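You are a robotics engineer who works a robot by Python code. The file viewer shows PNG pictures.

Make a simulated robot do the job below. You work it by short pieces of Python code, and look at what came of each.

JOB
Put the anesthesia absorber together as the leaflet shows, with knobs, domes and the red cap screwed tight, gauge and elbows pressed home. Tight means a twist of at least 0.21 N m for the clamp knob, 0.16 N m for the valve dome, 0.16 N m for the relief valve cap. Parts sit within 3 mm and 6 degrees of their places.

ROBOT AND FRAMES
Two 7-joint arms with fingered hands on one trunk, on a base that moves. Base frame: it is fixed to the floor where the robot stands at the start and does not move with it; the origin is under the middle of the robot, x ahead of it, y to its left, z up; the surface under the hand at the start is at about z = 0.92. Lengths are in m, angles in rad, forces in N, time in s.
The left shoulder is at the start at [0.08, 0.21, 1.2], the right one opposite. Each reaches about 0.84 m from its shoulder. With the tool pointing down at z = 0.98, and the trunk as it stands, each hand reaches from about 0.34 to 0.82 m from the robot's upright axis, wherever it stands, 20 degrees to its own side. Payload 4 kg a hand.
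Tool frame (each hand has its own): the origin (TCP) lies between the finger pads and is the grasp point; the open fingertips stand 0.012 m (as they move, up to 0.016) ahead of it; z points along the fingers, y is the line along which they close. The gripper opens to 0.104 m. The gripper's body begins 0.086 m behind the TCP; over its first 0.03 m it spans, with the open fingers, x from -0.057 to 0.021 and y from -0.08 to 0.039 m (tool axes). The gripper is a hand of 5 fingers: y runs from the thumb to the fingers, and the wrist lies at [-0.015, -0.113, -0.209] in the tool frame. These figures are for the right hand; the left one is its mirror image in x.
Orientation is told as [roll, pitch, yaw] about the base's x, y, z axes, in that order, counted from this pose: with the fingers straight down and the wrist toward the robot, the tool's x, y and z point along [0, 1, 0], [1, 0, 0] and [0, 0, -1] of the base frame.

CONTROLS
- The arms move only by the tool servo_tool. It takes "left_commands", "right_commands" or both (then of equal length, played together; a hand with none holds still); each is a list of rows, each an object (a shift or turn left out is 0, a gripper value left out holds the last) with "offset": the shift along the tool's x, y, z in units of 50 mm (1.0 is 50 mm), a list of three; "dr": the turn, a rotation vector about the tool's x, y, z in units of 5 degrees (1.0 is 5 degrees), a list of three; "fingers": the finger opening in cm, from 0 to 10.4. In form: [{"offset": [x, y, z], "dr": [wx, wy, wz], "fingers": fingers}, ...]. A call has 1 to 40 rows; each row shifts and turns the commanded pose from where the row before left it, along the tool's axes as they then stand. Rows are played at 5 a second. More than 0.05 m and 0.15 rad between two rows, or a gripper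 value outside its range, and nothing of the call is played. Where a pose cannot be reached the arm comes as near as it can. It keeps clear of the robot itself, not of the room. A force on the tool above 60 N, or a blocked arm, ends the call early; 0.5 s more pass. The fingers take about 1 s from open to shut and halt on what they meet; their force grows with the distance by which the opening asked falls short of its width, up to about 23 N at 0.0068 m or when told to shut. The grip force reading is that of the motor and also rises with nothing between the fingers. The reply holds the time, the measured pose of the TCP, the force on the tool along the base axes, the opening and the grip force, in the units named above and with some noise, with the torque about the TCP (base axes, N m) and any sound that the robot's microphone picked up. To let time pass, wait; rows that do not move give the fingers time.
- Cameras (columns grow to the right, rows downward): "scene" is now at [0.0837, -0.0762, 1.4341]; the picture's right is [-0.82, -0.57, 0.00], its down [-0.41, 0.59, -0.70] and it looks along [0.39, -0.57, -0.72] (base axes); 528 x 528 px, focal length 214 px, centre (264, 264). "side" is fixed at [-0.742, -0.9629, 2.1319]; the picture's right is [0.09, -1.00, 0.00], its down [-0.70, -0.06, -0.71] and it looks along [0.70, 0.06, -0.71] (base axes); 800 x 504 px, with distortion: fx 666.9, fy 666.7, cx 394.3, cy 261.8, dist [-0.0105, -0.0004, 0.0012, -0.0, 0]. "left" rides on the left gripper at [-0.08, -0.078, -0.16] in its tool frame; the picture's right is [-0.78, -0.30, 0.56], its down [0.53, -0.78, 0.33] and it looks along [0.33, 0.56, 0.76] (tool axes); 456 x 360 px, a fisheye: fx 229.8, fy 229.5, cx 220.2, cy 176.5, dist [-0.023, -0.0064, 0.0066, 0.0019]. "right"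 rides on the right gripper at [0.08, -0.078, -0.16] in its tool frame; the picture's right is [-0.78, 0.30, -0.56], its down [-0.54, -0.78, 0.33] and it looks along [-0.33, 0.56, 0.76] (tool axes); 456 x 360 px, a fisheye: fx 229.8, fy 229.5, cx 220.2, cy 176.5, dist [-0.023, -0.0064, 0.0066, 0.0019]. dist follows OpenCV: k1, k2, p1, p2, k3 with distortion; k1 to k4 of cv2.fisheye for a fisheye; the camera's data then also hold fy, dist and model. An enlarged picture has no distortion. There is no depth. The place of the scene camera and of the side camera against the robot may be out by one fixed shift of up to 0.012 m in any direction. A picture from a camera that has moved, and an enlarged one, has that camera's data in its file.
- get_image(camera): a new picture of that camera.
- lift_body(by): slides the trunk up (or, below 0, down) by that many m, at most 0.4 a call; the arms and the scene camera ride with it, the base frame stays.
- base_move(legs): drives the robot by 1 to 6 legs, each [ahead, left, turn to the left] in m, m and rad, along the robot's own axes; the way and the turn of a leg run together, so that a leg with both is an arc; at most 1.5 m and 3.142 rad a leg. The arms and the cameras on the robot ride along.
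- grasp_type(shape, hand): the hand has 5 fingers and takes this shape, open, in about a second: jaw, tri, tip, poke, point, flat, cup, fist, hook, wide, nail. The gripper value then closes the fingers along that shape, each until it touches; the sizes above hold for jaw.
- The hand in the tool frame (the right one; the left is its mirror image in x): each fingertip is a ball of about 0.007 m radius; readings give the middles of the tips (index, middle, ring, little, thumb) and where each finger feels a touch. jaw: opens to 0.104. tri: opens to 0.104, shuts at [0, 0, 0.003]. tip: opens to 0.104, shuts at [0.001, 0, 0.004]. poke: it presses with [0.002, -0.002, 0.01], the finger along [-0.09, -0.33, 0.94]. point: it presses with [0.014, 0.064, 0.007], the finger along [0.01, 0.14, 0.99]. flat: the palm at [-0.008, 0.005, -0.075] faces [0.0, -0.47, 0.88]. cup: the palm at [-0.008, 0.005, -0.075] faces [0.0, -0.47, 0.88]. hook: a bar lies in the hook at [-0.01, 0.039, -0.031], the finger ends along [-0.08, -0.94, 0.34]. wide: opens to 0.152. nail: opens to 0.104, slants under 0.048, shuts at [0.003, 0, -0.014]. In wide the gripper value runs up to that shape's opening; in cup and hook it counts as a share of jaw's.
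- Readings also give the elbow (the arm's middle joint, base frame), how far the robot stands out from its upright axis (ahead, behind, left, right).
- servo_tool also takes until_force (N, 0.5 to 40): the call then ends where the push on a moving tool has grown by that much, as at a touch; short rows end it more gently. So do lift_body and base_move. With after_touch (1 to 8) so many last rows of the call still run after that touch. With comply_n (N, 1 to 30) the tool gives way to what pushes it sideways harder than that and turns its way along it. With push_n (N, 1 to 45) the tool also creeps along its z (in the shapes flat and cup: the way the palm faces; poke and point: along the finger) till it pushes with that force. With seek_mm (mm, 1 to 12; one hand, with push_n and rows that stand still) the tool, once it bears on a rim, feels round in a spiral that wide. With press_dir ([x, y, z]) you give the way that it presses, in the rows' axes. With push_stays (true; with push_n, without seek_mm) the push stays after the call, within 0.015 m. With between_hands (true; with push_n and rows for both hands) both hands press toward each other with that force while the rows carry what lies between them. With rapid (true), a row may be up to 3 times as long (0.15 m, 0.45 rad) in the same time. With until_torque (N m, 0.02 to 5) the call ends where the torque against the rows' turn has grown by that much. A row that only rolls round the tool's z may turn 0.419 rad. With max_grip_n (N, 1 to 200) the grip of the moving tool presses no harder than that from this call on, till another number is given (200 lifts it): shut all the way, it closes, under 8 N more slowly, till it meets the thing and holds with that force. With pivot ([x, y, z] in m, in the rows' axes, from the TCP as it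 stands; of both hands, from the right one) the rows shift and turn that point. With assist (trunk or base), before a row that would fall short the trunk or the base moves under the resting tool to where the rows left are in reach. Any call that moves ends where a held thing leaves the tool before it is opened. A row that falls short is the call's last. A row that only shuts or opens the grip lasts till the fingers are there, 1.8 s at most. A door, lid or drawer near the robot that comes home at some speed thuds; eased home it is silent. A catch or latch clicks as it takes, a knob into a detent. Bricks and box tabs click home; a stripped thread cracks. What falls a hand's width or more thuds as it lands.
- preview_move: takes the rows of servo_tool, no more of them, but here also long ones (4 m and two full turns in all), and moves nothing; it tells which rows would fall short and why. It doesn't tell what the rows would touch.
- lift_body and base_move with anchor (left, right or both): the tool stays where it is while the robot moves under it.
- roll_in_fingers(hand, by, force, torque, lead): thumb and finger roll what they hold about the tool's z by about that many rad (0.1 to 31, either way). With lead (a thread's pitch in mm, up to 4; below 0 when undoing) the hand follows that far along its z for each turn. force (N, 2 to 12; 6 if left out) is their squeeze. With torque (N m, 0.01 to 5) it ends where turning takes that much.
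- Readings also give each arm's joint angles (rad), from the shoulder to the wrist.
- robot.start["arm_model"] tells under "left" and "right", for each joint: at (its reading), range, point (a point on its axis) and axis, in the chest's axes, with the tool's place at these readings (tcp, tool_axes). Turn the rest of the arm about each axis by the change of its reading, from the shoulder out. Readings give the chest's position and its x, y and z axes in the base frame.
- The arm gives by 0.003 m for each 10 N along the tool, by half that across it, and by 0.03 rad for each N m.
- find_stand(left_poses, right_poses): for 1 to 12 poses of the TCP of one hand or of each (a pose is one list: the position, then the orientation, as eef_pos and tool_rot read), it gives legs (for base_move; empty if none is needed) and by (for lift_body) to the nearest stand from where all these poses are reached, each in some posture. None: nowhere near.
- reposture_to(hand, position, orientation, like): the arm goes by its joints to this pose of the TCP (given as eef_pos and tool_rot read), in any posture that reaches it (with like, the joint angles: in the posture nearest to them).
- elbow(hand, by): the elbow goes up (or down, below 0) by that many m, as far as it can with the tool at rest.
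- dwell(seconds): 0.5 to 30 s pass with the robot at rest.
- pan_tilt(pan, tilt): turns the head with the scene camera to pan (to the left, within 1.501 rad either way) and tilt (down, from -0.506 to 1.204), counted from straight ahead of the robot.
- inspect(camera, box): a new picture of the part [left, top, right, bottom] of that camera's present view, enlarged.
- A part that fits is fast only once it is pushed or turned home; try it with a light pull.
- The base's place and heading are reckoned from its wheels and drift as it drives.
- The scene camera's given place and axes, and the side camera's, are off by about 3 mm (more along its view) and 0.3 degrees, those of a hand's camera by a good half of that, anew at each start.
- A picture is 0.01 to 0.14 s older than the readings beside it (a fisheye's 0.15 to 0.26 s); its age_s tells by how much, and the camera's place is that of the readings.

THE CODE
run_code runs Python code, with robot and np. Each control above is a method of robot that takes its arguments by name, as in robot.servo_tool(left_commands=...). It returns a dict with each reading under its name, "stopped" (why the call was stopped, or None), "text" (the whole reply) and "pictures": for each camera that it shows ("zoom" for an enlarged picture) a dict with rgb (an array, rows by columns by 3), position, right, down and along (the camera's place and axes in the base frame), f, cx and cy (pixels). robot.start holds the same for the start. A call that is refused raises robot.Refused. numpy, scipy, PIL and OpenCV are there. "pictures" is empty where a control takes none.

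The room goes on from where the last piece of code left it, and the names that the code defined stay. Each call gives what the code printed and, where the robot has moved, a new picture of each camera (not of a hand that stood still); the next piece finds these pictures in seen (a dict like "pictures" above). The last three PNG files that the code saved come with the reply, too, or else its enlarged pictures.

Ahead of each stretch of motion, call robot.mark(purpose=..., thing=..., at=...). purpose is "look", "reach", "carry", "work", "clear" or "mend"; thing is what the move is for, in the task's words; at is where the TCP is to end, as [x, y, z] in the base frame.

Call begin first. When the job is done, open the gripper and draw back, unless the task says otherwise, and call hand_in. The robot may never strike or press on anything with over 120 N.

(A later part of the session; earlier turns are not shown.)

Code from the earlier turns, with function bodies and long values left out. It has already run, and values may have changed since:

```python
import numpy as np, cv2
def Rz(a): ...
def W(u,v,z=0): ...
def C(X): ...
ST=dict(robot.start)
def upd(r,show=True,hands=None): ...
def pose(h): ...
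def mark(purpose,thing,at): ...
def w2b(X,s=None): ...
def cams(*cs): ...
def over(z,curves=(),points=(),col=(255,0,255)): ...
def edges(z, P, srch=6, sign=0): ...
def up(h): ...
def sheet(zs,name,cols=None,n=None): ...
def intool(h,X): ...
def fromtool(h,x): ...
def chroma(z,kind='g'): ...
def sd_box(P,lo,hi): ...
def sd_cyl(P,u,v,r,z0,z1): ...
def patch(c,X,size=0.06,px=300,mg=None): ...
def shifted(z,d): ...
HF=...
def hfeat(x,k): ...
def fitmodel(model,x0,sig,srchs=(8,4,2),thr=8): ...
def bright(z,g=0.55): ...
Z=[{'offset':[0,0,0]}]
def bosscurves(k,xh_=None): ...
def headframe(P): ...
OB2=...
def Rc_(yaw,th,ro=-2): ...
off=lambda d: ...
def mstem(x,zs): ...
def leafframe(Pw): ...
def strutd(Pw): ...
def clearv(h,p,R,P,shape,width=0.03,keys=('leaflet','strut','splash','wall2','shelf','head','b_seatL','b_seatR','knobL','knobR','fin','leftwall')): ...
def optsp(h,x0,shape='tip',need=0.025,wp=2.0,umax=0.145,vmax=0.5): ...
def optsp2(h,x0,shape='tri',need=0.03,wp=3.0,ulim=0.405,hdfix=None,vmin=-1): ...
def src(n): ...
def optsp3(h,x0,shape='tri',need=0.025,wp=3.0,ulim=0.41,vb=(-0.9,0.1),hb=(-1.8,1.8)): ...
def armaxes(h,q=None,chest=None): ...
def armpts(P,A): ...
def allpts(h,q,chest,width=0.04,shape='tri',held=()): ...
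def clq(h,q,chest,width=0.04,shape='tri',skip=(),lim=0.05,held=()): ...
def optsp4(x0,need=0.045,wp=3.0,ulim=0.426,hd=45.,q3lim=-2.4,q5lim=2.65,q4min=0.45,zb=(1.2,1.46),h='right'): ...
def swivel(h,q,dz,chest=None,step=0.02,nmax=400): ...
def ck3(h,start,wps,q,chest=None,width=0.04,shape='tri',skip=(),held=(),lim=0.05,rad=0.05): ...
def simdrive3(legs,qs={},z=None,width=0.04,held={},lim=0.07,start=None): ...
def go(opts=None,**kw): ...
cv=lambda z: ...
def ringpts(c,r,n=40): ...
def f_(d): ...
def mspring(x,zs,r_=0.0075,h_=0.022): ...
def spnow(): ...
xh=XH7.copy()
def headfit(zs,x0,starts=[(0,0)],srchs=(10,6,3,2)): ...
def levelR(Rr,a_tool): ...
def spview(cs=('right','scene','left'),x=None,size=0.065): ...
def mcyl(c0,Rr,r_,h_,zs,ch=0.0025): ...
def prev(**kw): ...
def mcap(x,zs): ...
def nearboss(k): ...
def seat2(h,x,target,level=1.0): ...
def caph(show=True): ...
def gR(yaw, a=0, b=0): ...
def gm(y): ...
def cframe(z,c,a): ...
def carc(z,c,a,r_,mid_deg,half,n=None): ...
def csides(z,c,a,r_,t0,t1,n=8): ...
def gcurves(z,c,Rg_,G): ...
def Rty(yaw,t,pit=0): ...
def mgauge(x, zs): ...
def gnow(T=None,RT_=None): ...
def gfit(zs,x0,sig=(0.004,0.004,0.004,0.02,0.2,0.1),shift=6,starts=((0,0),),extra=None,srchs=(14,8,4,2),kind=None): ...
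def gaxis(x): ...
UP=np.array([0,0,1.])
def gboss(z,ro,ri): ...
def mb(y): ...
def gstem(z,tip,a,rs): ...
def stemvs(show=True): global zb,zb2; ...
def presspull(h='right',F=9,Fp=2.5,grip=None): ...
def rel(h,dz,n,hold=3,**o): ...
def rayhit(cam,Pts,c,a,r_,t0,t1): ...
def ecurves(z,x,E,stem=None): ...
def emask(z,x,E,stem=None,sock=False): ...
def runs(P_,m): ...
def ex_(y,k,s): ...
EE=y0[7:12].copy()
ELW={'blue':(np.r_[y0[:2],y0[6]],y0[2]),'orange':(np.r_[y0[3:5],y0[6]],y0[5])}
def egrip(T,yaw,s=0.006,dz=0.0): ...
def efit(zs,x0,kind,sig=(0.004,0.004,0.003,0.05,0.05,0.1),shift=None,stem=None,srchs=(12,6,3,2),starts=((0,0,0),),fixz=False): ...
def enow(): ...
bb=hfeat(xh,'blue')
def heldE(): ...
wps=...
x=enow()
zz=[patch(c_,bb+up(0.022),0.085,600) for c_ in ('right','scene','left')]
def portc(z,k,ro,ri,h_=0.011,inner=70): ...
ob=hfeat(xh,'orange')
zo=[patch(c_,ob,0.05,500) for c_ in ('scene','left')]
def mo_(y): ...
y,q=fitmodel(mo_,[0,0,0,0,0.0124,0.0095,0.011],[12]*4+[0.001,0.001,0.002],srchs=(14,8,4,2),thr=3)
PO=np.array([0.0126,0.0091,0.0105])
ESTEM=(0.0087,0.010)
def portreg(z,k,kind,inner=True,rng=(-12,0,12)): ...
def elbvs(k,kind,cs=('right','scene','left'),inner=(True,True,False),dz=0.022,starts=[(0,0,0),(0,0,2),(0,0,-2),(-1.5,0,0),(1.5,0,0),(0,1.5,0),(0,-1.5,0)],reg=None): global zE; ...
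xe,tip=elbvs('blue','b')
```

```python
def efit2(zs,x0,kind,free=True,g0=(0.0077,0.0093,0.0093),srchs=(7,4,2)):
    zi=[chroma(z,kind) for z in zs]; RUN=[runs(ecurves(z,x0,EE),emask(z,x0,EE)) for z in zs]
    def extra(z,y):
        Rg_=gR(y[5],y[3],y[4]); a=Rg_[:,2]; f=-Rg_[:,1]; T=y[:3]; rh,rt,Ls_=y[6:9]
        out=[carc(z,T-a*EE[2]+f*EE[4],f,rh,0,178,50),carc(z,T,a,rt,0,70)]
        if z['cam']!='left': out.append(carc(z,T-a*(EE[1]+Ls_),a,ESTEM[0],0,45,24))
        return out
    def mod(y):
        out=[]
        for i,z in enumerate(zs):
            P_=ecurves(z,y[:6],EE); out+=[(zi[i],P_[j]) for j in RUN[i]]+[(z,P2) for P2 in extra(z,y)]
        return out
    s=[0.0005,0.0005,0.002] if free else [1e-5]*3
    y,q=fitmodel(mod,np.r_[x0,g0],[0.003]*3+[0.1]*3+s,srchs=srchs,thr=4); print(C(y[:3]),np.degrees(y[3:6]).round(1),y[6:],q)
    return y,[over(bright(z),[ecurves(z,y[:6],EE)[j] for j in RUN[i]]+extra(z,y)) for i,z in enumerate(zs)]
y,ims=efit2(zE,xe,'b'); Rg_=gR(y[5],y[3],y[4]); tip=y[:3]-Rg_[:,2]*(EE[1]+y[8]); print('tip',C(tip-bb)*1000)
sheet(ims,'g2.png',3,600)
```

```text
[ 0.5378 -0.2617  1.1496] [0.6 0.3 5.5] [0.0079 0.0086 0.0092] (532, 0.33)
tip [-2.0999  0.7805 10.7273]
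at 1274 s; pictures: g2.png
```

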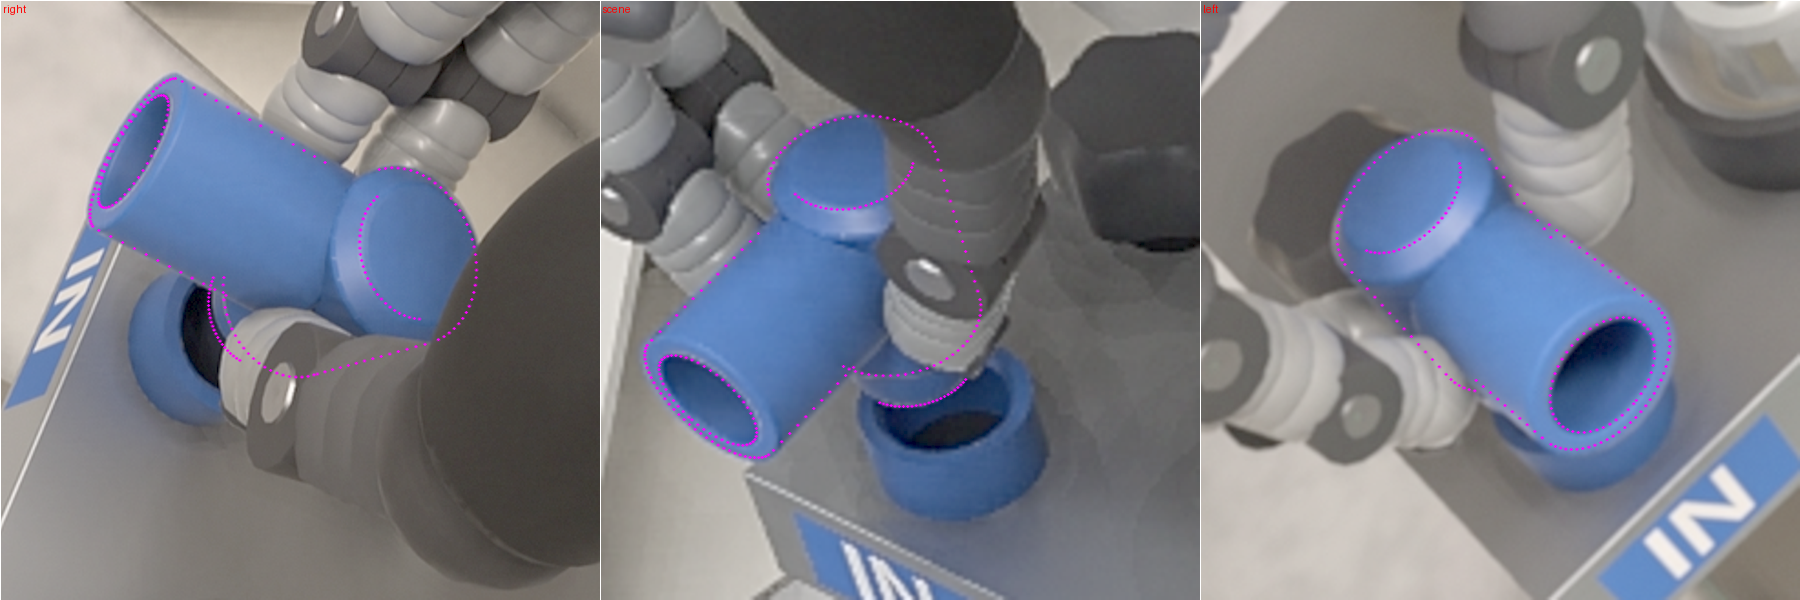

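```python
EG=y[6:9].copy(); pn,Rn=pose('right'); eT=intool('right',y[:3]); eRT=Rn.T@gR(y[5],y[3],y[4]); tipT=intool('right',tip)
Rp=gR(xh[5]+np.radians(0.4))@eRT.T; p1=bb+up(0.003)-Rp@tipT
go({'until_force':3},right=[(p1+up(0.004),Rp),(p1,Rp)],v=0.004,rad=0.002,hold=3)
def elbvs2(k,kind,cs=('right','scene','left'),inner=(True,True,False),dz=0.018,regs=None):
    global zE
    cams(*cs); x=enow(); c=hfeat(xh,k); zE=[patch(c_,c+up(dz),0.085,600) for c_ in cs]
    zE=[portreg(z,k,kind,i_) if not regs or regs[j] is None else shifted(z,np.array(regs[j])) for j,(z,i_) in enumerate(zip(zE,inner))]
    xe,_=efit(zE,x,kind,sig=(0.003,0.003,0.003,0.01,0.01,0.05),starts=[(0,0,0),(0,0,1.5),(0,0,-1.5),(-1.5,0,0),(1.5,0,0),(0,1.5,0),(0,-1.5,0)],srchs=(10,5,3,2))
    y,ims=efit2(zE,xe,kind,free=False,g0=EG); Rg_=gR(y[5],y[3],y[4]); tip=y[:3]-Rg_[:,2]*(EE[1]+y[8])
    print('tip vs port',(C(tip-c)*1000).round(1),'predicted',(C(fromtool('right',tipT)-c)*1000).round(1),'yaw vs head %.1f'%np.degrees(y[5]-xh[5]))
    sheet([over(im,portc(z,k,*PO),col=(0,255,255)) for im,z in zip(ims,zE)],'g2.png',3,600); return y[:6],tip
xe,tip=elbvs2('blue','b')
```

```text
t=1276.0 stopped=None
 right uvz=[ 0.5341 -0.2617  1.1328] rpy=[-0.5 -1.3 91.2] w=0.0162 gf=5.5 F=[-0.4, -0.1, 0.2] T=[-0.04, -0.02, 0.01] q=[ 0.06  0.88 -0.44  1.1   0.48 -1.25 -0.21] el=[ 0.503 -0.657  1.226]
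 | left_mean force: [-0.08, -0.18, -0.1]
 | right_mean force: [-0.12, -0.1, -0.07]
 | right_touch: [[0.0079, 0.0098, 0.0043], [-0.0072, 0.0107, 0.0032], -, -, [-0.0018, -0.0114, 0.002]]
 | right joints allow a turn about the tool's z of: [1.92, -1.047]
   right err uvz mm [-0.6 -0.7 -0.6] deg [-0.2  -0.1   0.23]
  shift right [9.7 0.4] (42, 0.23) 16.5
  shift scene [ 4.7 -3.6] (76, 0.17) 18.5
  shift left [ 0.6 -2.4] (33, 0.19) 10.7
[ 0.5396 -0.262   1.1414] [-0.1  0.1  3.6] [] (296, 0.22) 14.5
[ 0.54   -0.2621  1.1412] [1.4 0.1 3.8] [0.0079 0.0086 0.0092] (541, 0.26)
tip vs port [0.3 0.9 2.3] predicted [-0.6 -0.8  2.4] yaw vs head 0.7
at 1276 s; pictures: scene, right, side, g2.png
```

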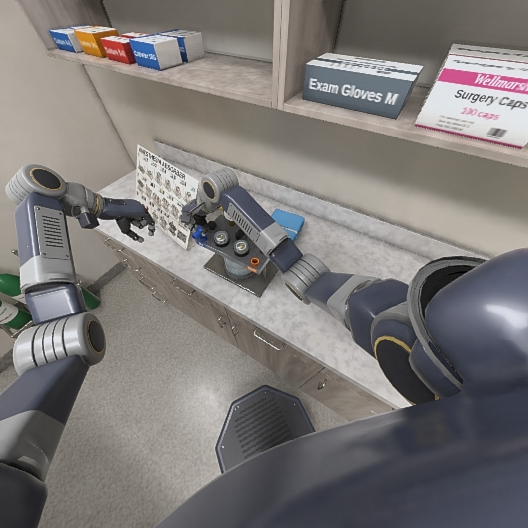

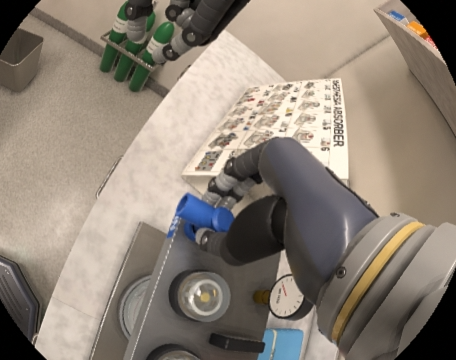

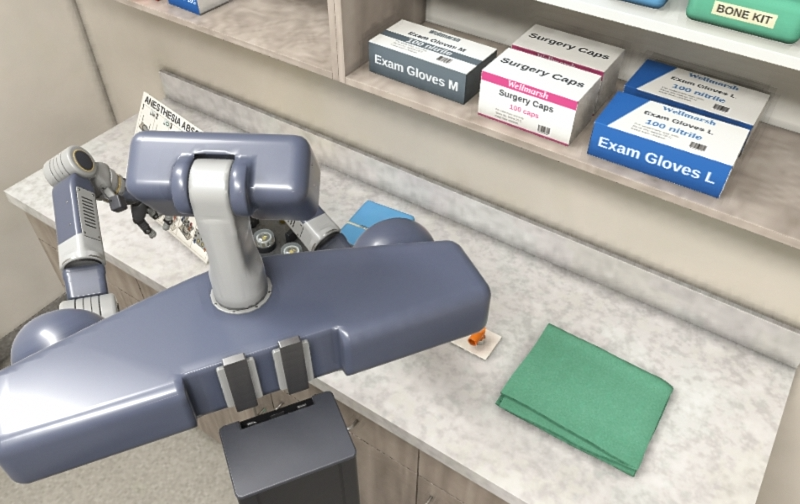

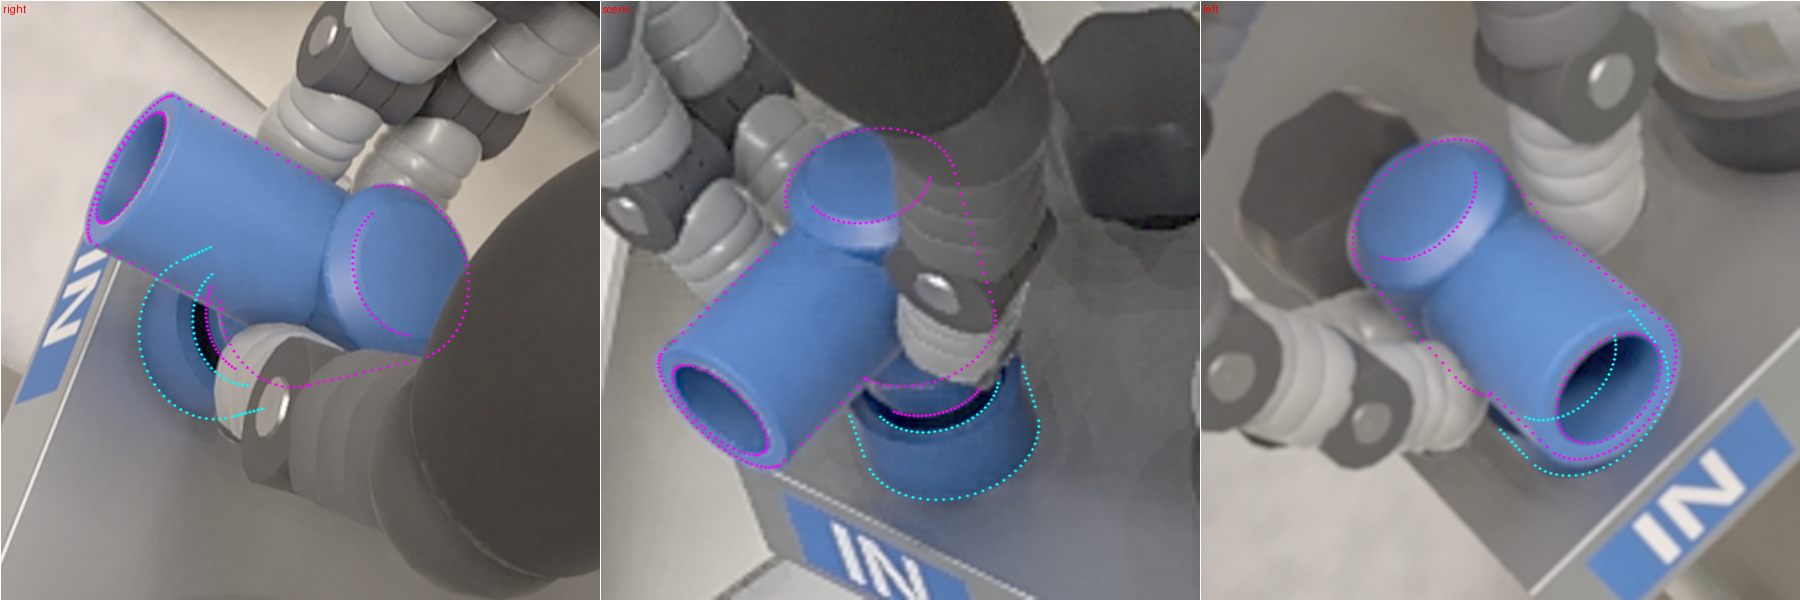

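```python
pn,Rn=pose('right'); ST.pop('heard',None); zg0=pn[2]-(tip[2]-bb[2]); d=W(-0.0001,-0.0003,0)
go({'until_force':4.5,'max_grip_n':11},right=[(pn+d-up(0.001),Rn),(pn+d-up(0.0155),Rn)],v=0.002,rad=0.0005,hold=2,fingers=0)
print('depth mm',(zg0-pose('right')[0][2])*1000,ST.get('heard'))
cams('right','scene','left'); zb=[patch(c_,bb+up(0.01),0.07,550) for c_ in ('right','scene','left')]; sheet([bright(z) for z in zb],'g2.png',3,550)
```

```text
t=1278.2 stopped=stopped in row 9 (right hand): the force on the tool changed by as much as was asked; the commanded pose now lies on the row's line, as far along as the tool got
 right uvz=[ 0.5339 -0.2617  1.123 ] rpy=[-0.5 -1.3 91.2] w=0.0155 gf=10.2 F=[-0.4, 0.0, -0.6] T=[0.02, 0.0, 0.01] q=[ 0.06  0.86 -0.44  1.09  0.48 -1.23 -0.22] el=[ 0.497 -0.659  1.221]
 | right_touch: [[0.0092, 0.0086, 0.0035], [-0.0083, 0.0109, 0.0037], -, -, [-0.0016, -0.012, 0.0029]]
 | right joints allow a turn about the tool's z of: [1.92, -1.047]
 | heard: snap
   right err uvz mm [-0.1  0.3  5.7] deg [0. 0. 0.]
depth mm 7.459783720587421 snap
at 1278 s; pictures: scene, right, side, g2.png
```

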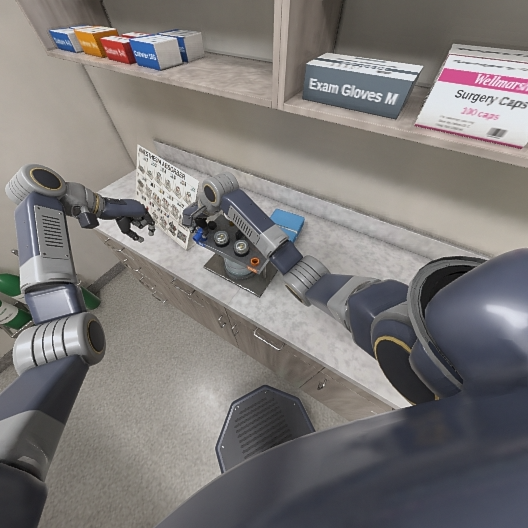

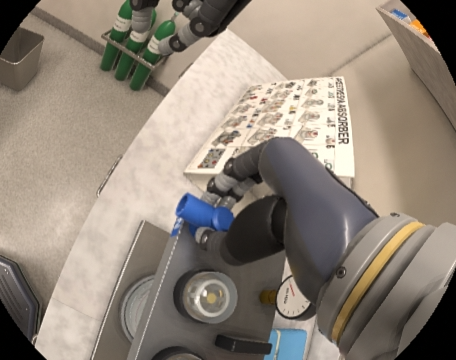

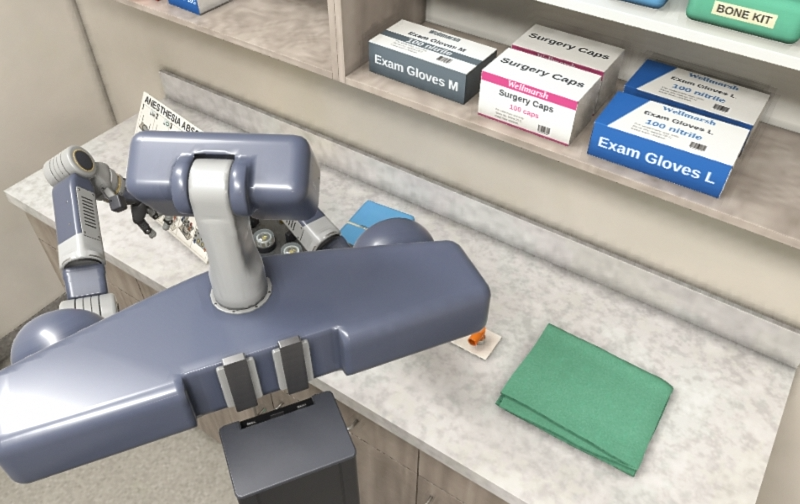

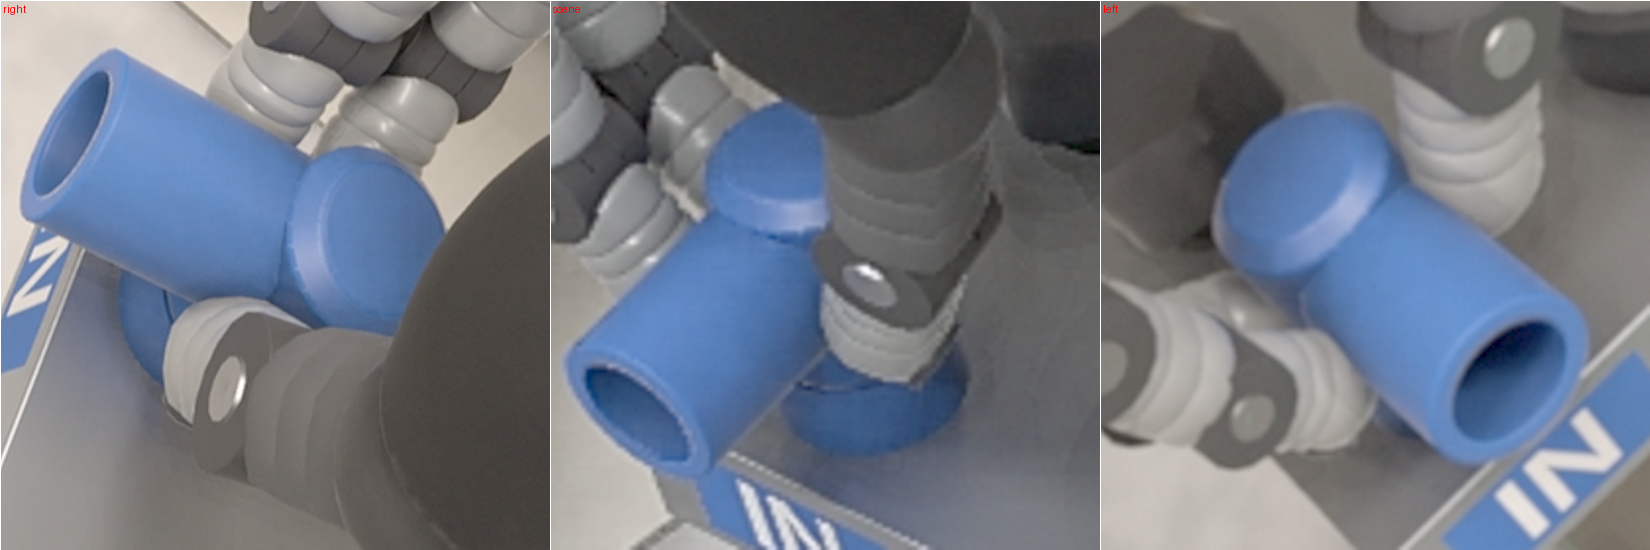

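```python
mark('work','blue elbow',pose('right')[0]); z0=pose('right')[0][2]
r=rel('right',-0.005,4,hold=2,max_grip_n=14); print('press',r.get('right_mean force'),r.get('heard'),(pose('right')[0][2]-z0)*1000)
r=rel('right',0.0085,6,hold=3); print('pull',r.get('right_mean force'),r.get('heard'),(pose('right')[0][2]-z0)*1000)
cams('right','scene'); zb2=[patch(c_,bb+up(0.01),0.07,550) for c_ in ('right','scene')]; sheet([bright(z) for z in zb2],'g2.png',2,550)
```

```text
t=1279.6 stopped=None
 right uvz=[ 0.5326 -0.2614  1.1229] rpy=[-0.6 -1.6 91.2] w=0.0162 gf=13.9 F=[-2.1, -1.5, 5.2] T=[-0.04, 0.05, -0.07] q=[ 0.06  0.86 -0.44  1.09  0.48 -1.22 -0.22] el=[ 0.5  -0.66  1.22]
 | left_mean force: [0.51, -0.13, -0.11]
 | right_mean force: [-1.45, -1.45, 5.27]
 | right_touch: [[0.0086, 0.0074, 0.0034], [-0.0075, 0.0111, 0.0037], -, -, [-0.0016, -0.0129, 0.0039]]
 | right joints allow a turn about the tool's z of: [1.92, -1.047]
press [-1.45, -1.45, 5.27] None -0.09999999999998899
t=1281.8 stopped=None
 right uvz=[ 0.534  -0.2605  1.1274] rpy=[-0.5 -1.5 91.3] w=0.0171 gf=10.1 F=[-1.3, -0.3, 0.3] T=[-0.01, 0.02, -0.01] q=[ 0.06  0.87 -0.44  1.1   0.48 -1.24 -0.22] el=[ 0.503 -0.66   1.222]
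 | left_mean force: [-0.03, -0.09, -0.38]
 | right_mean force: [-1.33, -0.33, -1.64]
 | right_touch: [[0.0085, 0.0081, 0.0031], [-0.0072, 0.0108, 0.0038], -, -, [-0.0021, -0.0129, 0.0025]]
 | right joints allow a turn about the tool's z of: [1.92, -1.047]
 | heard: pop
pull [-1.33, -0.33, -1.64] pop 4.3999999999999595
at 1282 s; pictures: scene, right, side, g2.png
```

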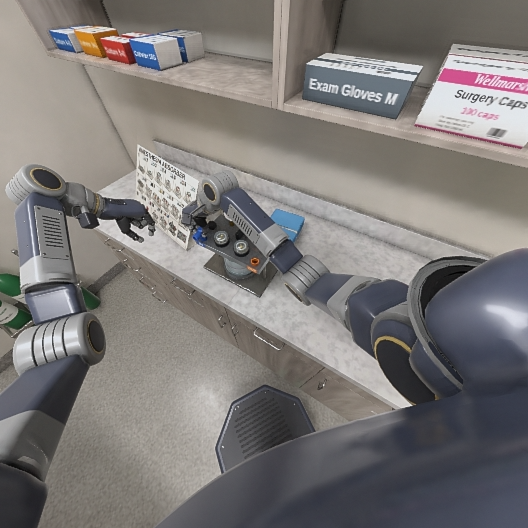

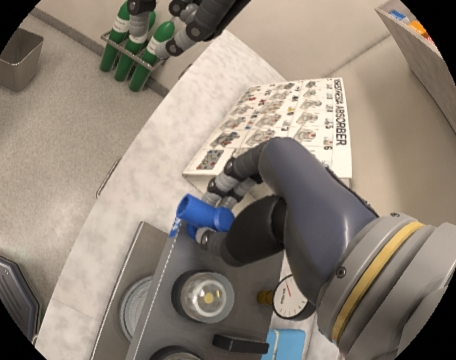

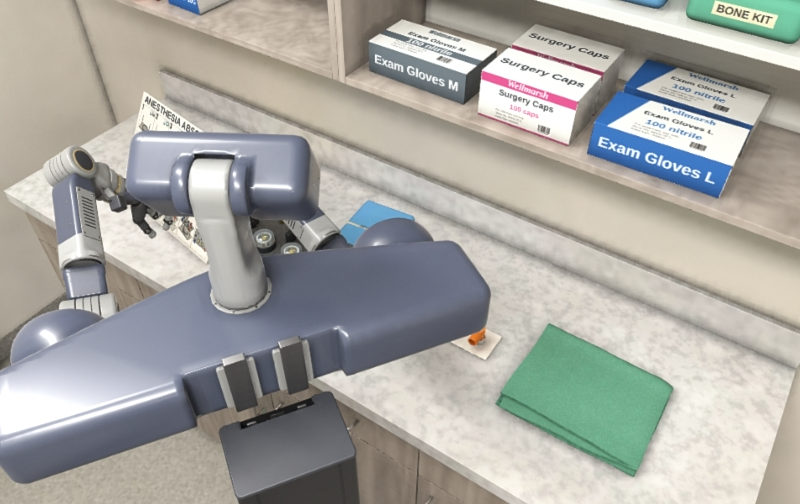

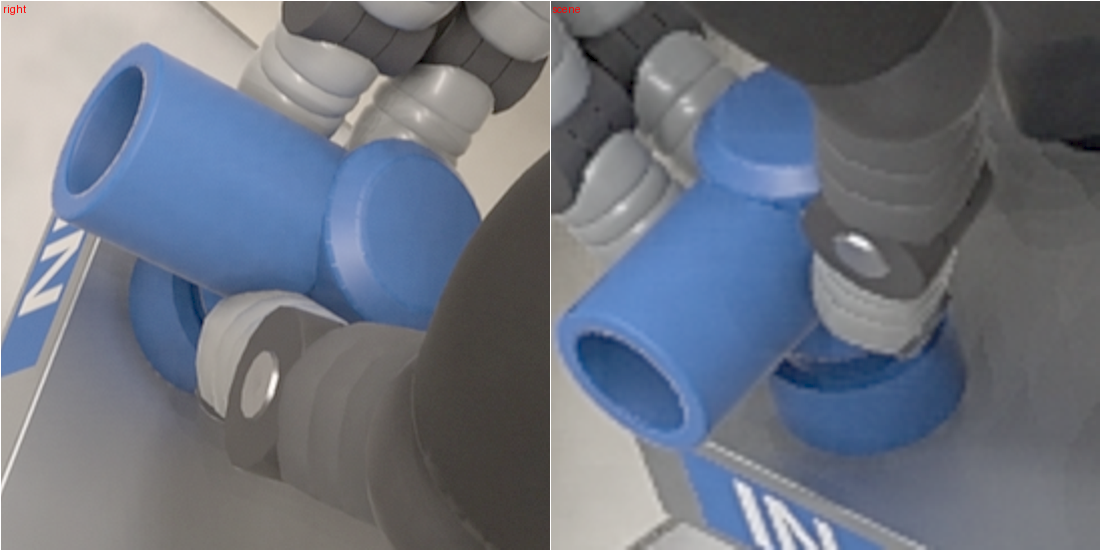

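```python
mark('mend','blue elbow',pose('right')[0]-up(0.0045))
r=rel('right',0.0065,3,hold=2); print(r.get('heard'),(pose('right')[0][2]-z0)*1000)
xe,tip=elbvs2('blue','b')
```

```text
t=1282.9 stopped=None
 right uvz=[ 0.5336 -0.2614  1.1348] rpy=[-0.3 -1.5 91.2] w=0.0161 gf=9.7 F=[-0.8, -0.1, 0.1] T=[0.0, 0.0, -0.02] q=[ 0.06  0.88 -0.43  1.11  0.48 -1.25 -0.21] el=[ 0.505 -0.657  1.223]
 | left_mean force: [0.24, 0.16, -0.17]
 | right_mean force: [-0.24, -0.13, -0.44]
 | right_touch: [[0.0083, 0.0077, 0.0031], [-0.008, 0.0106, 0.0039], -, -, [-0.0016, -0.0128, 0.0034]]
 | right joints allow a turn about the tool's z of: [1.92, -1.047]
None 11.800000000000033
  shift right [10.9  1.4] (41, 0.14) 16.7
  shift scene [ 4.8 -3.9] (75, 0.2) 18.3
  shift left [-0.2 -1.9] (36, 0.08) 12.1
[ 0.5398 -0.2627  1.1429] [-0.2  0.1  6.2] [] (276, 0.2) 13.1
[ 0.5403 -0.2622  1.1424] [-0.5  0.7  6.6] [0.0079 0.0086 0.0092] (513, 0.31)
tip vs port [ 0.2 -0.5  3.5] predicted [-1.1 -0.4  4.4] yaw vs head 3.5
at 1283 s; pictures: scene, right, side, g2.png
```

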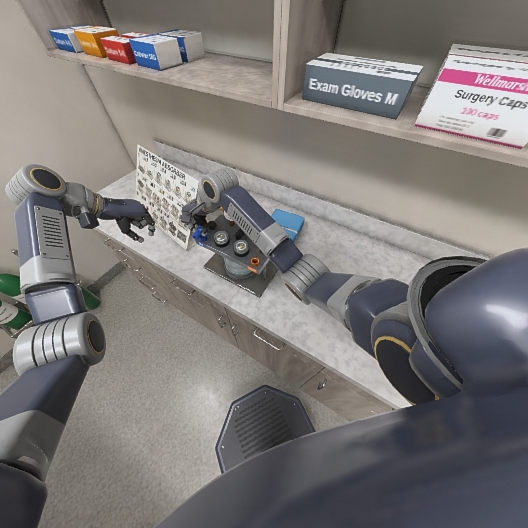

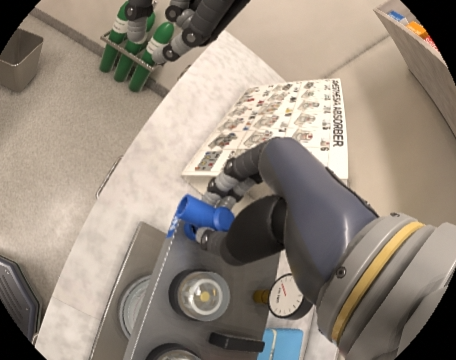

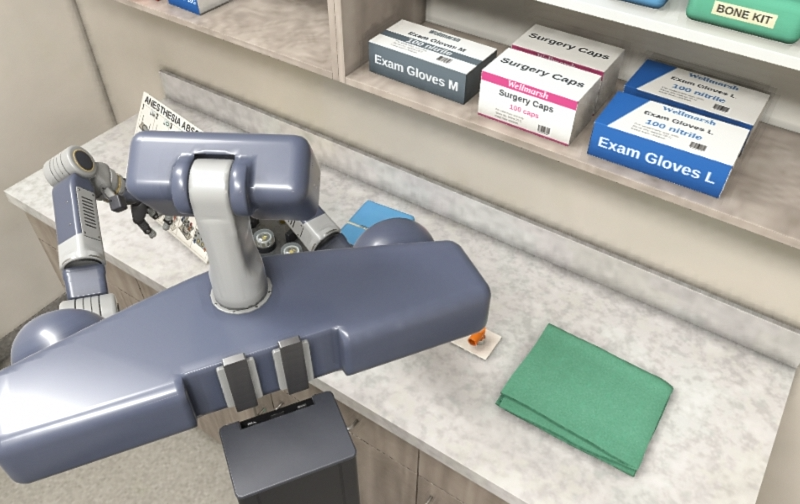

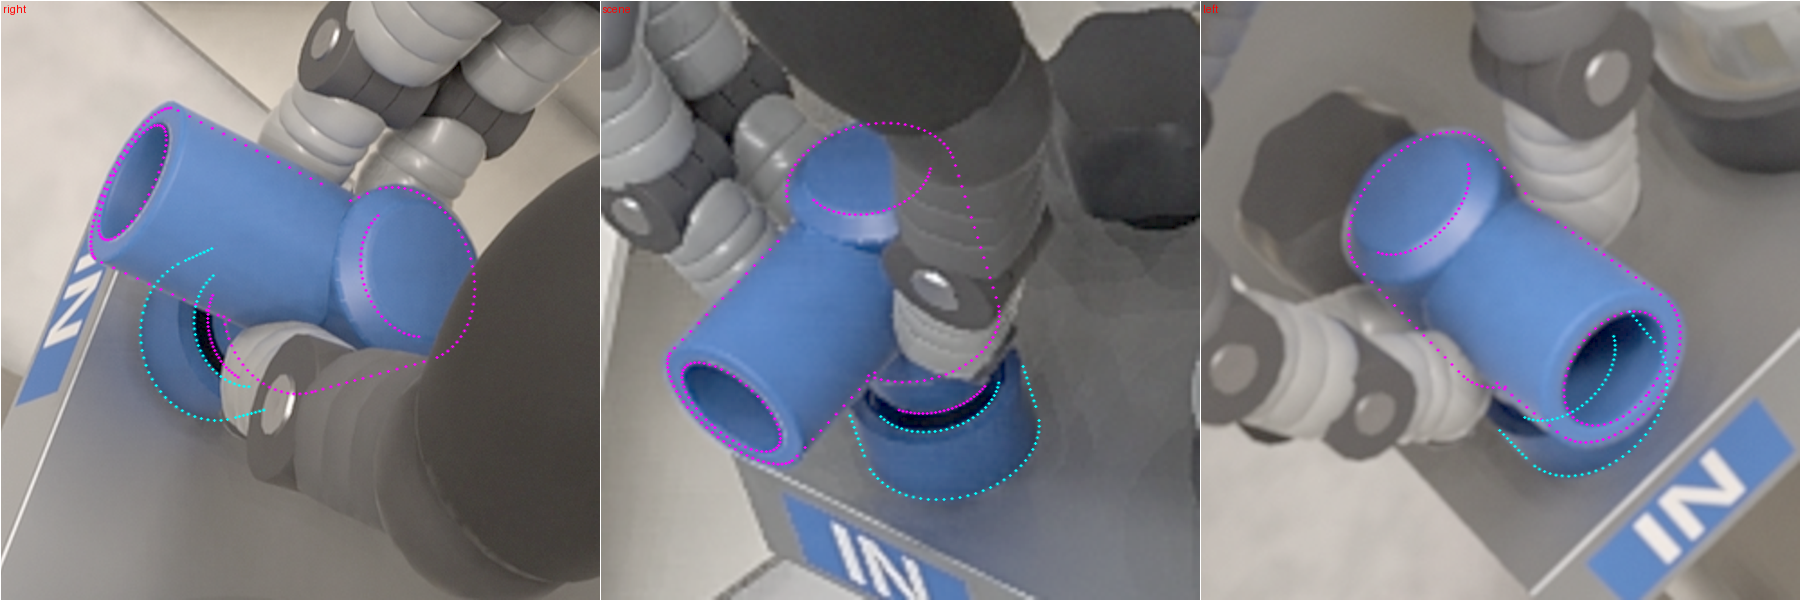

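```python
pn,Rn=pose('right'); tipT=intool('right',tip); Rp=Rz(np.radians(-3.2))@Rn; ST.pop('heard',None)
p1=bb+W(0,0,0.0018)-Rp@tipT; zg0=p1[2]-0.0018
go({'until_force':5.5},right=[(p1,Rp),(p1-up(0.0145),Rp)],v=0.002,w=0.03,rad=0.0005,hold=2)
print('depth mm',(zg0-pose('right')[0][2])*1000,ST.get('heard'))
cams('right','scene','left'); zb=[patch(c_,bb+up(0.01),0.07,550) for c_ in ('right','scene','left')]; sheet([bright(z) for z in zb],'g2.png',3,550)
```

```text
t=1285.8 stopped=stopped in row 12 (right hand): the force on the tool changed by as much as was asked; the commanded pose now lies on the row's line, as far along as the tool got
 right uvz=[ 0.5341 -0.2608  1.1231] rpy=[-0.8 -1.5 87.7] w=0.015 gf=14.7 F=[-0.6, -1.7, 1.1] T=[-0.01, -0.03, -0.01] q=[ 0.04  0.85 -0.44  1.11  0.42 -1.22 -0.14] el=[ 0.498 -0.661  1.218]
 | right_touch: [[0.0078, 0.0085, 0.0044], [-0.0076, 0.0109, 0.0039], -, -, [-0.0001, -0.0123, 0.0035]]
 | right joints allow a turn about the tool's z of: [1.745, -1.047]
 | heard: snap
   right err uvz mm [ 0.6 -0.2  4.5] deg [-0.02 -0.46 -0.31]
depth mm 8.229412436318473 snap
at 1286 s; pictures: scene, right, side, g2.png
```

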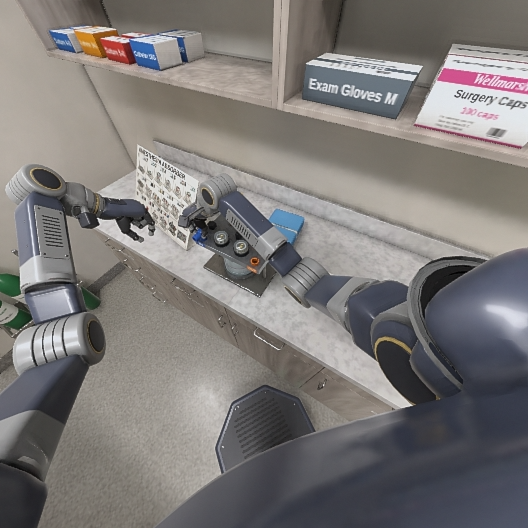

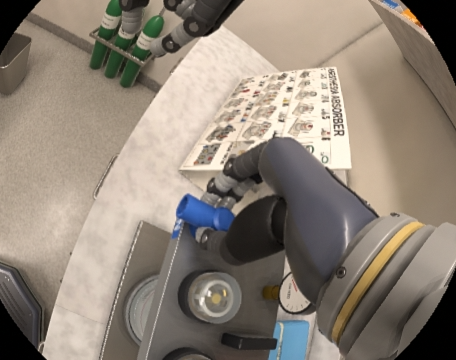

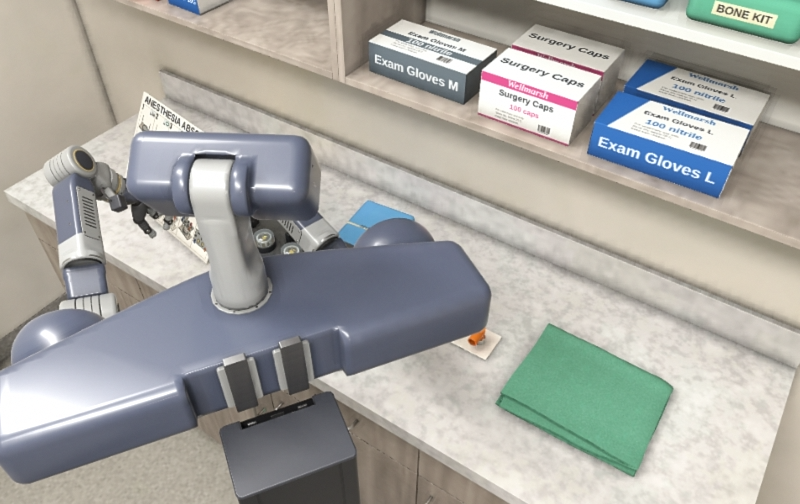

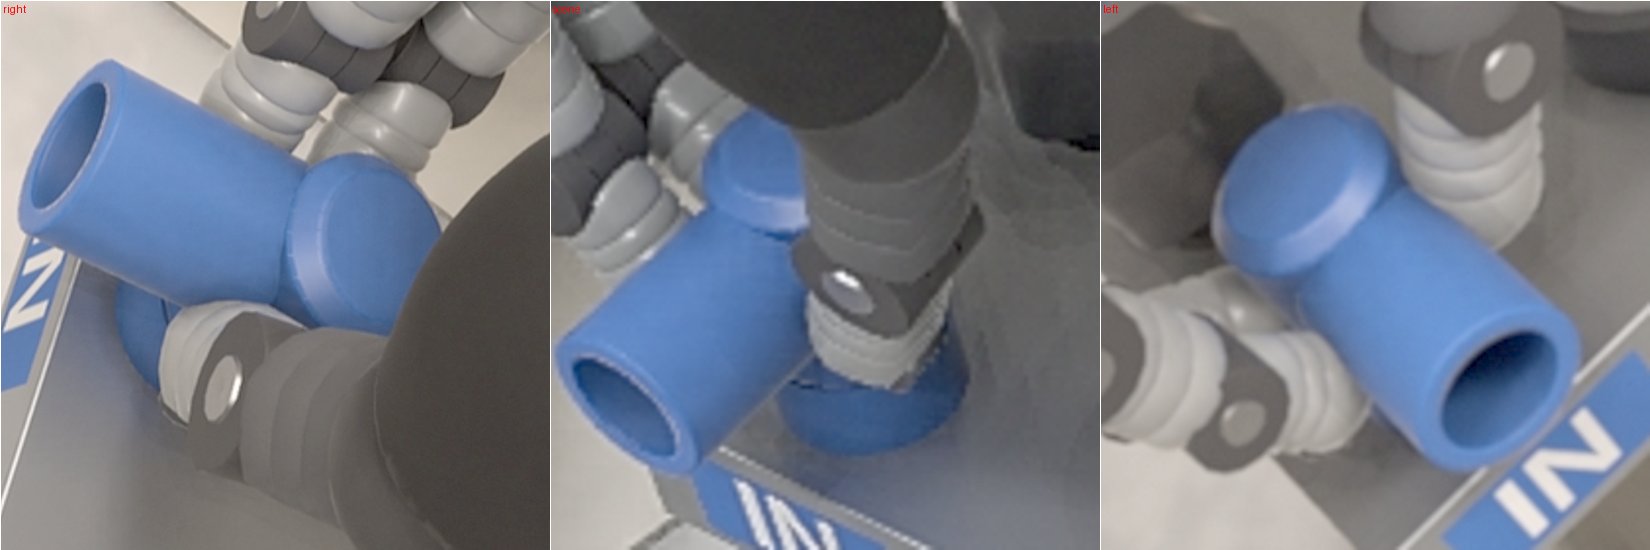

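```python
def elbhome(k,kind,cs=('scene','left')):
    cams(*cs); c=hfeat(xh,k); zs=[patch(c_,c+up(0.015),0.085,600) for c_ in cs]
    xe,ims=efit(zs,np.r_[c+up(EE[1]),0,0,xh[5]],kind,sig=(0.001,0.001,0.001,0.005,0.005,0.1),shift=6,starts=[(0,0,0),(1,0,0),(0,1,0),(-1,0,0),(0,-1,0)]); print('yaw vs head %.1f'%np.degrees(xe[5]-xh[5])); sheet(ims,'g2.png',3,600)
def lightpull(h='right',Fp=1.6,step=0.0007,nmax=5):
    z0=pose(h)[0][2]
    for i in range(nmax):
        Rn=pose(h)[1]; r=robot.servo_tool(**{h+'_commands':[{'offset':[float(a) for a in Rn.T@up(step)/0.05]}]+Z*3}); upd(r,False)
        F=r[h+'_mean force']; print(' pull',F,'dz %.1f'%((pose(h)[0][2]-z0)*1000),r.get('heard'))
        if F[2]<-Fp or r.get('heard'): break
    return r
elbhome('blue','b',('right','scene','left'))
mark('work','blue elbow',pose('right')[0]); r=lightpull()
```

```text
[ 0.5395 -0.2625  1.1314] [0.  0.1 2. ] [ 1.1 -0.6  1.4 -4.4 -0.   0.8] (286, 0.2) 15.0
yaw vs head -1.1
 pull [-1.05, -0.28, -0.17] dz 0.1 None
 pull [-1.19, -1.06, -2.16] dz 0.4 None
at 1288 s; pictures: scene, side, g2.png
```

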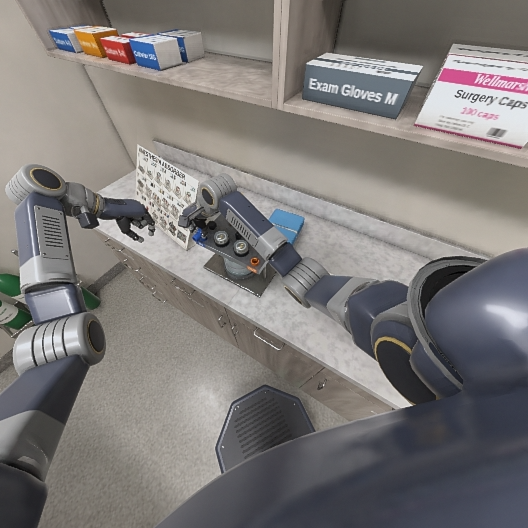

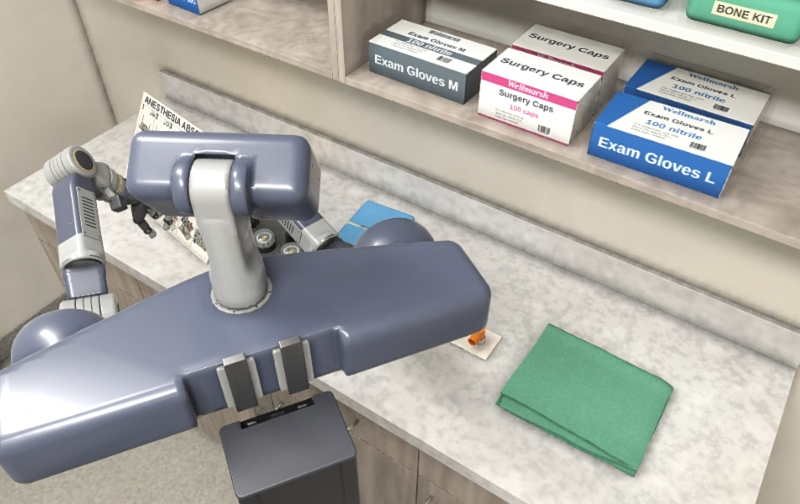

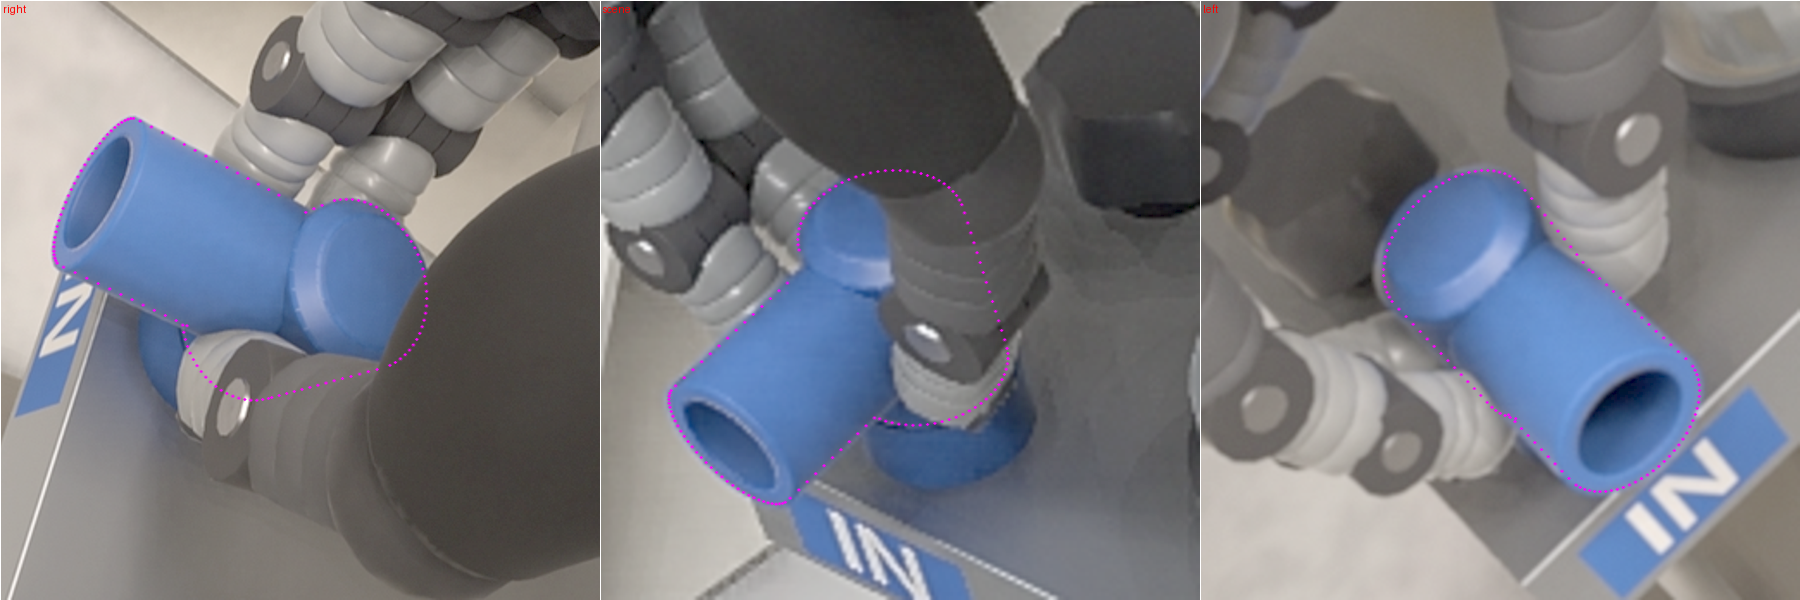

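```python
OB2.pop('elbB',None)
def elbOB(k): return lambda P:np.minimum(sd_cyl(headframe(P),HF[k][0],HF[k][1],0.012,0,0.042),sd_box(headframe(P),[HF[k][0]-0.0105,HF[k][1]-0.036,0.017],[HF[k][0]+0.0105,HF[k][1],0.039]))
OB2['blueon']=elbOB('blue')
T=w2b(ELW['orange'][0])+W(0.0006,-0.001,0); pgE,Rg=egrip(T,np.radians(2.4)); ph=pgE+up(0.033); pn,Rn=pose('right')
wps=[(pn+up(0.05),Rn),(W(0.575,-0.43,1.172),Rc_(85,0,0)),(W(0.68,-0.66,1.11),Rc_(80,0,0)),(ph+W(-0.003,0.005,0.035),Rg),(ph,Rg)]
q=ck3('right',(pn,Rn),wps,np.array(ST['right_joint angles']),width=0.036,lim=0.04,rad=0.03)
prev(right=wps,v=0.035,w=0.12,rad=0.03); print(ph)
```

```text
right ikerr 0.0000 q [ 1.26  0.39 -0.03  1.33  0.66 -1.83 -1.67] min [ 0.04  0.3  -0.44  1.1   0.42 -1.91 -1.67] max [ 1.26  0.92 -0.03  1.91  0.7  -1.23 -0.12] [('blueon', (0.006, 'tips', 0.0)), ('elbO', (0.011, 'tips', 0.98)), ('b_seatL', (0.013, 'thumb', 0.0)), ('b_blue', (0.016, 'tips', 0.0)), ('head', (0.024, 'tips', 0.0)), ('knobR', (0.025, 'tips', 0.46)), ('b_seatR', (0.03, 'tips', 0.38)), ('knobL', (0.032, 'tips', 0.0)), ('can', (0.038, 'tips', 0.0))]
every row is in reach
right fingertips at the last pose, as now bent (base frame): [[0.247, -1.036, 0.987], [0.263, -1.042, 0.987], [0.27, -1.068, 1.056], [0.28, -1.074, 1.061], [0.241, -1.065, 0.987]]
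[ 0.25   -1.0526  0.9937]
at 1288 s; pictures: scene, side
```

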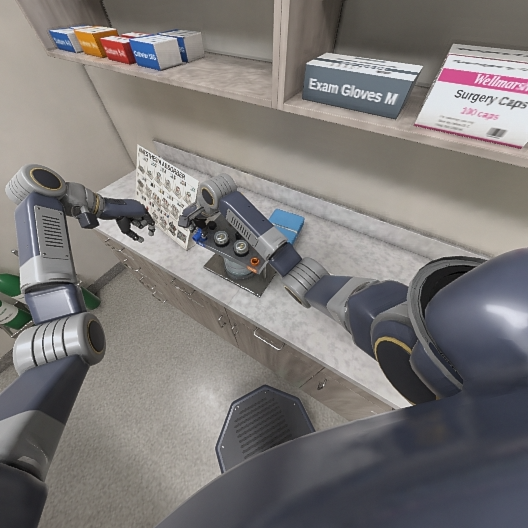

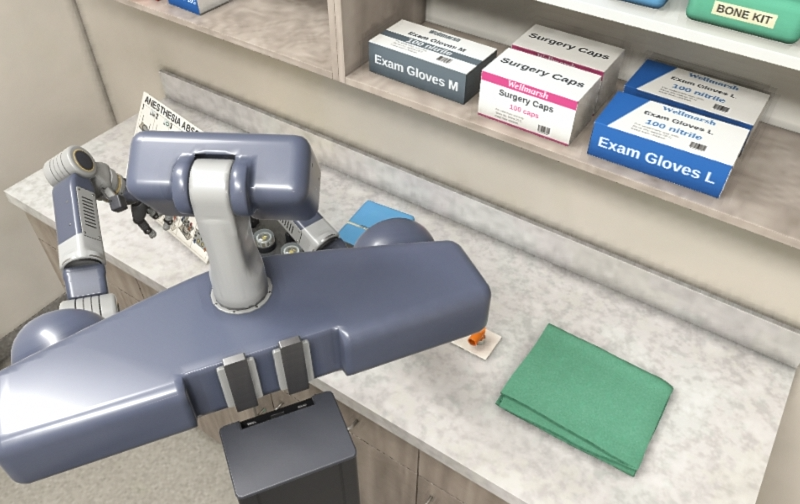

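```python
mark('clear','blue elbow',pn+up(0.05)); ST.pop('heard',None)
r=robot.servo_tool(right_commands=[{'offset':[float(a) for a in Rn.T@up(-0.0018)/0.05]},{'fingers':3.7}]); upd(r,False); print(ST['right_gripper_width'],r.get('heard'))
mark('reach','orange elbow',pgE)
go(None,right=wps,v=0.03,w=0.12,rad=0.03,hold=2); print(ST.get('heard'))
cams('right','scene','left')
xe,ims=efit([patch('right',T-up(0.015),0.09,500)],np.r_[T,0,0,np.radians(2.4)],'r',sig=(0.004,0.004,1e-5,1e-4,1e-4,0.1))
zs=[patch(c_,bb+up(0.015),0.085,500) for c_ in ('scene','left')]
xb_,im2=efit(zs,np.r_[bb+up(EE[1]),0,0,xh[5]],'b',sig=(0.001,0.001,0.001,0.005,0.005,0.1),shift=6); print('blue yaw vs head %.1f'%np.degrees(xb_[5]-xh[5]),C(xb_[:3]-bb)*1000)
sheet(ims+im2,'g2.png',3,500)
```

```text
0.0357 None
t=1295.8 stopped=None
 right uvz=[ 0.7326 -0.796   0.992 ] rpy=[ 0.3  0.1 92.4] w=0.0357 gf=0.1 F=[0.8, -0.3, 0.3] T=[0.01, 0.01, -0.03] q=[ 1.25  0.38 -0.02  1.32  0.66 -1.82 -1.68] el=[ 0.461 -0.852  1.141]
 | left_mean force: [-0.04, -0.1, 0.06]
 | right_mean force: [-0.16, 0.03, 0.02]
 | right joints allow a turn about the tool's z of: [3.316, -2.094]
   right err uvz mm [-0.2 -0.2 -1.7] deg [-0.07  0.34 -0.04]
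None
[ 0.7378 -0.7961  0.9704] [ 0. -0.  2.] [] (119, 0.14) 19.8
[ 0.5391 -0.2626  1.1315] [-0. -0.  2.] [ 2.5 -5.8  0.5  1. ] (256, 0.26) 19.0
blue yaw vs head -1.1 [-0.5102 -0.5191 31.4717]
at 1296 s; pictures: scene, right, side, g2.png
```

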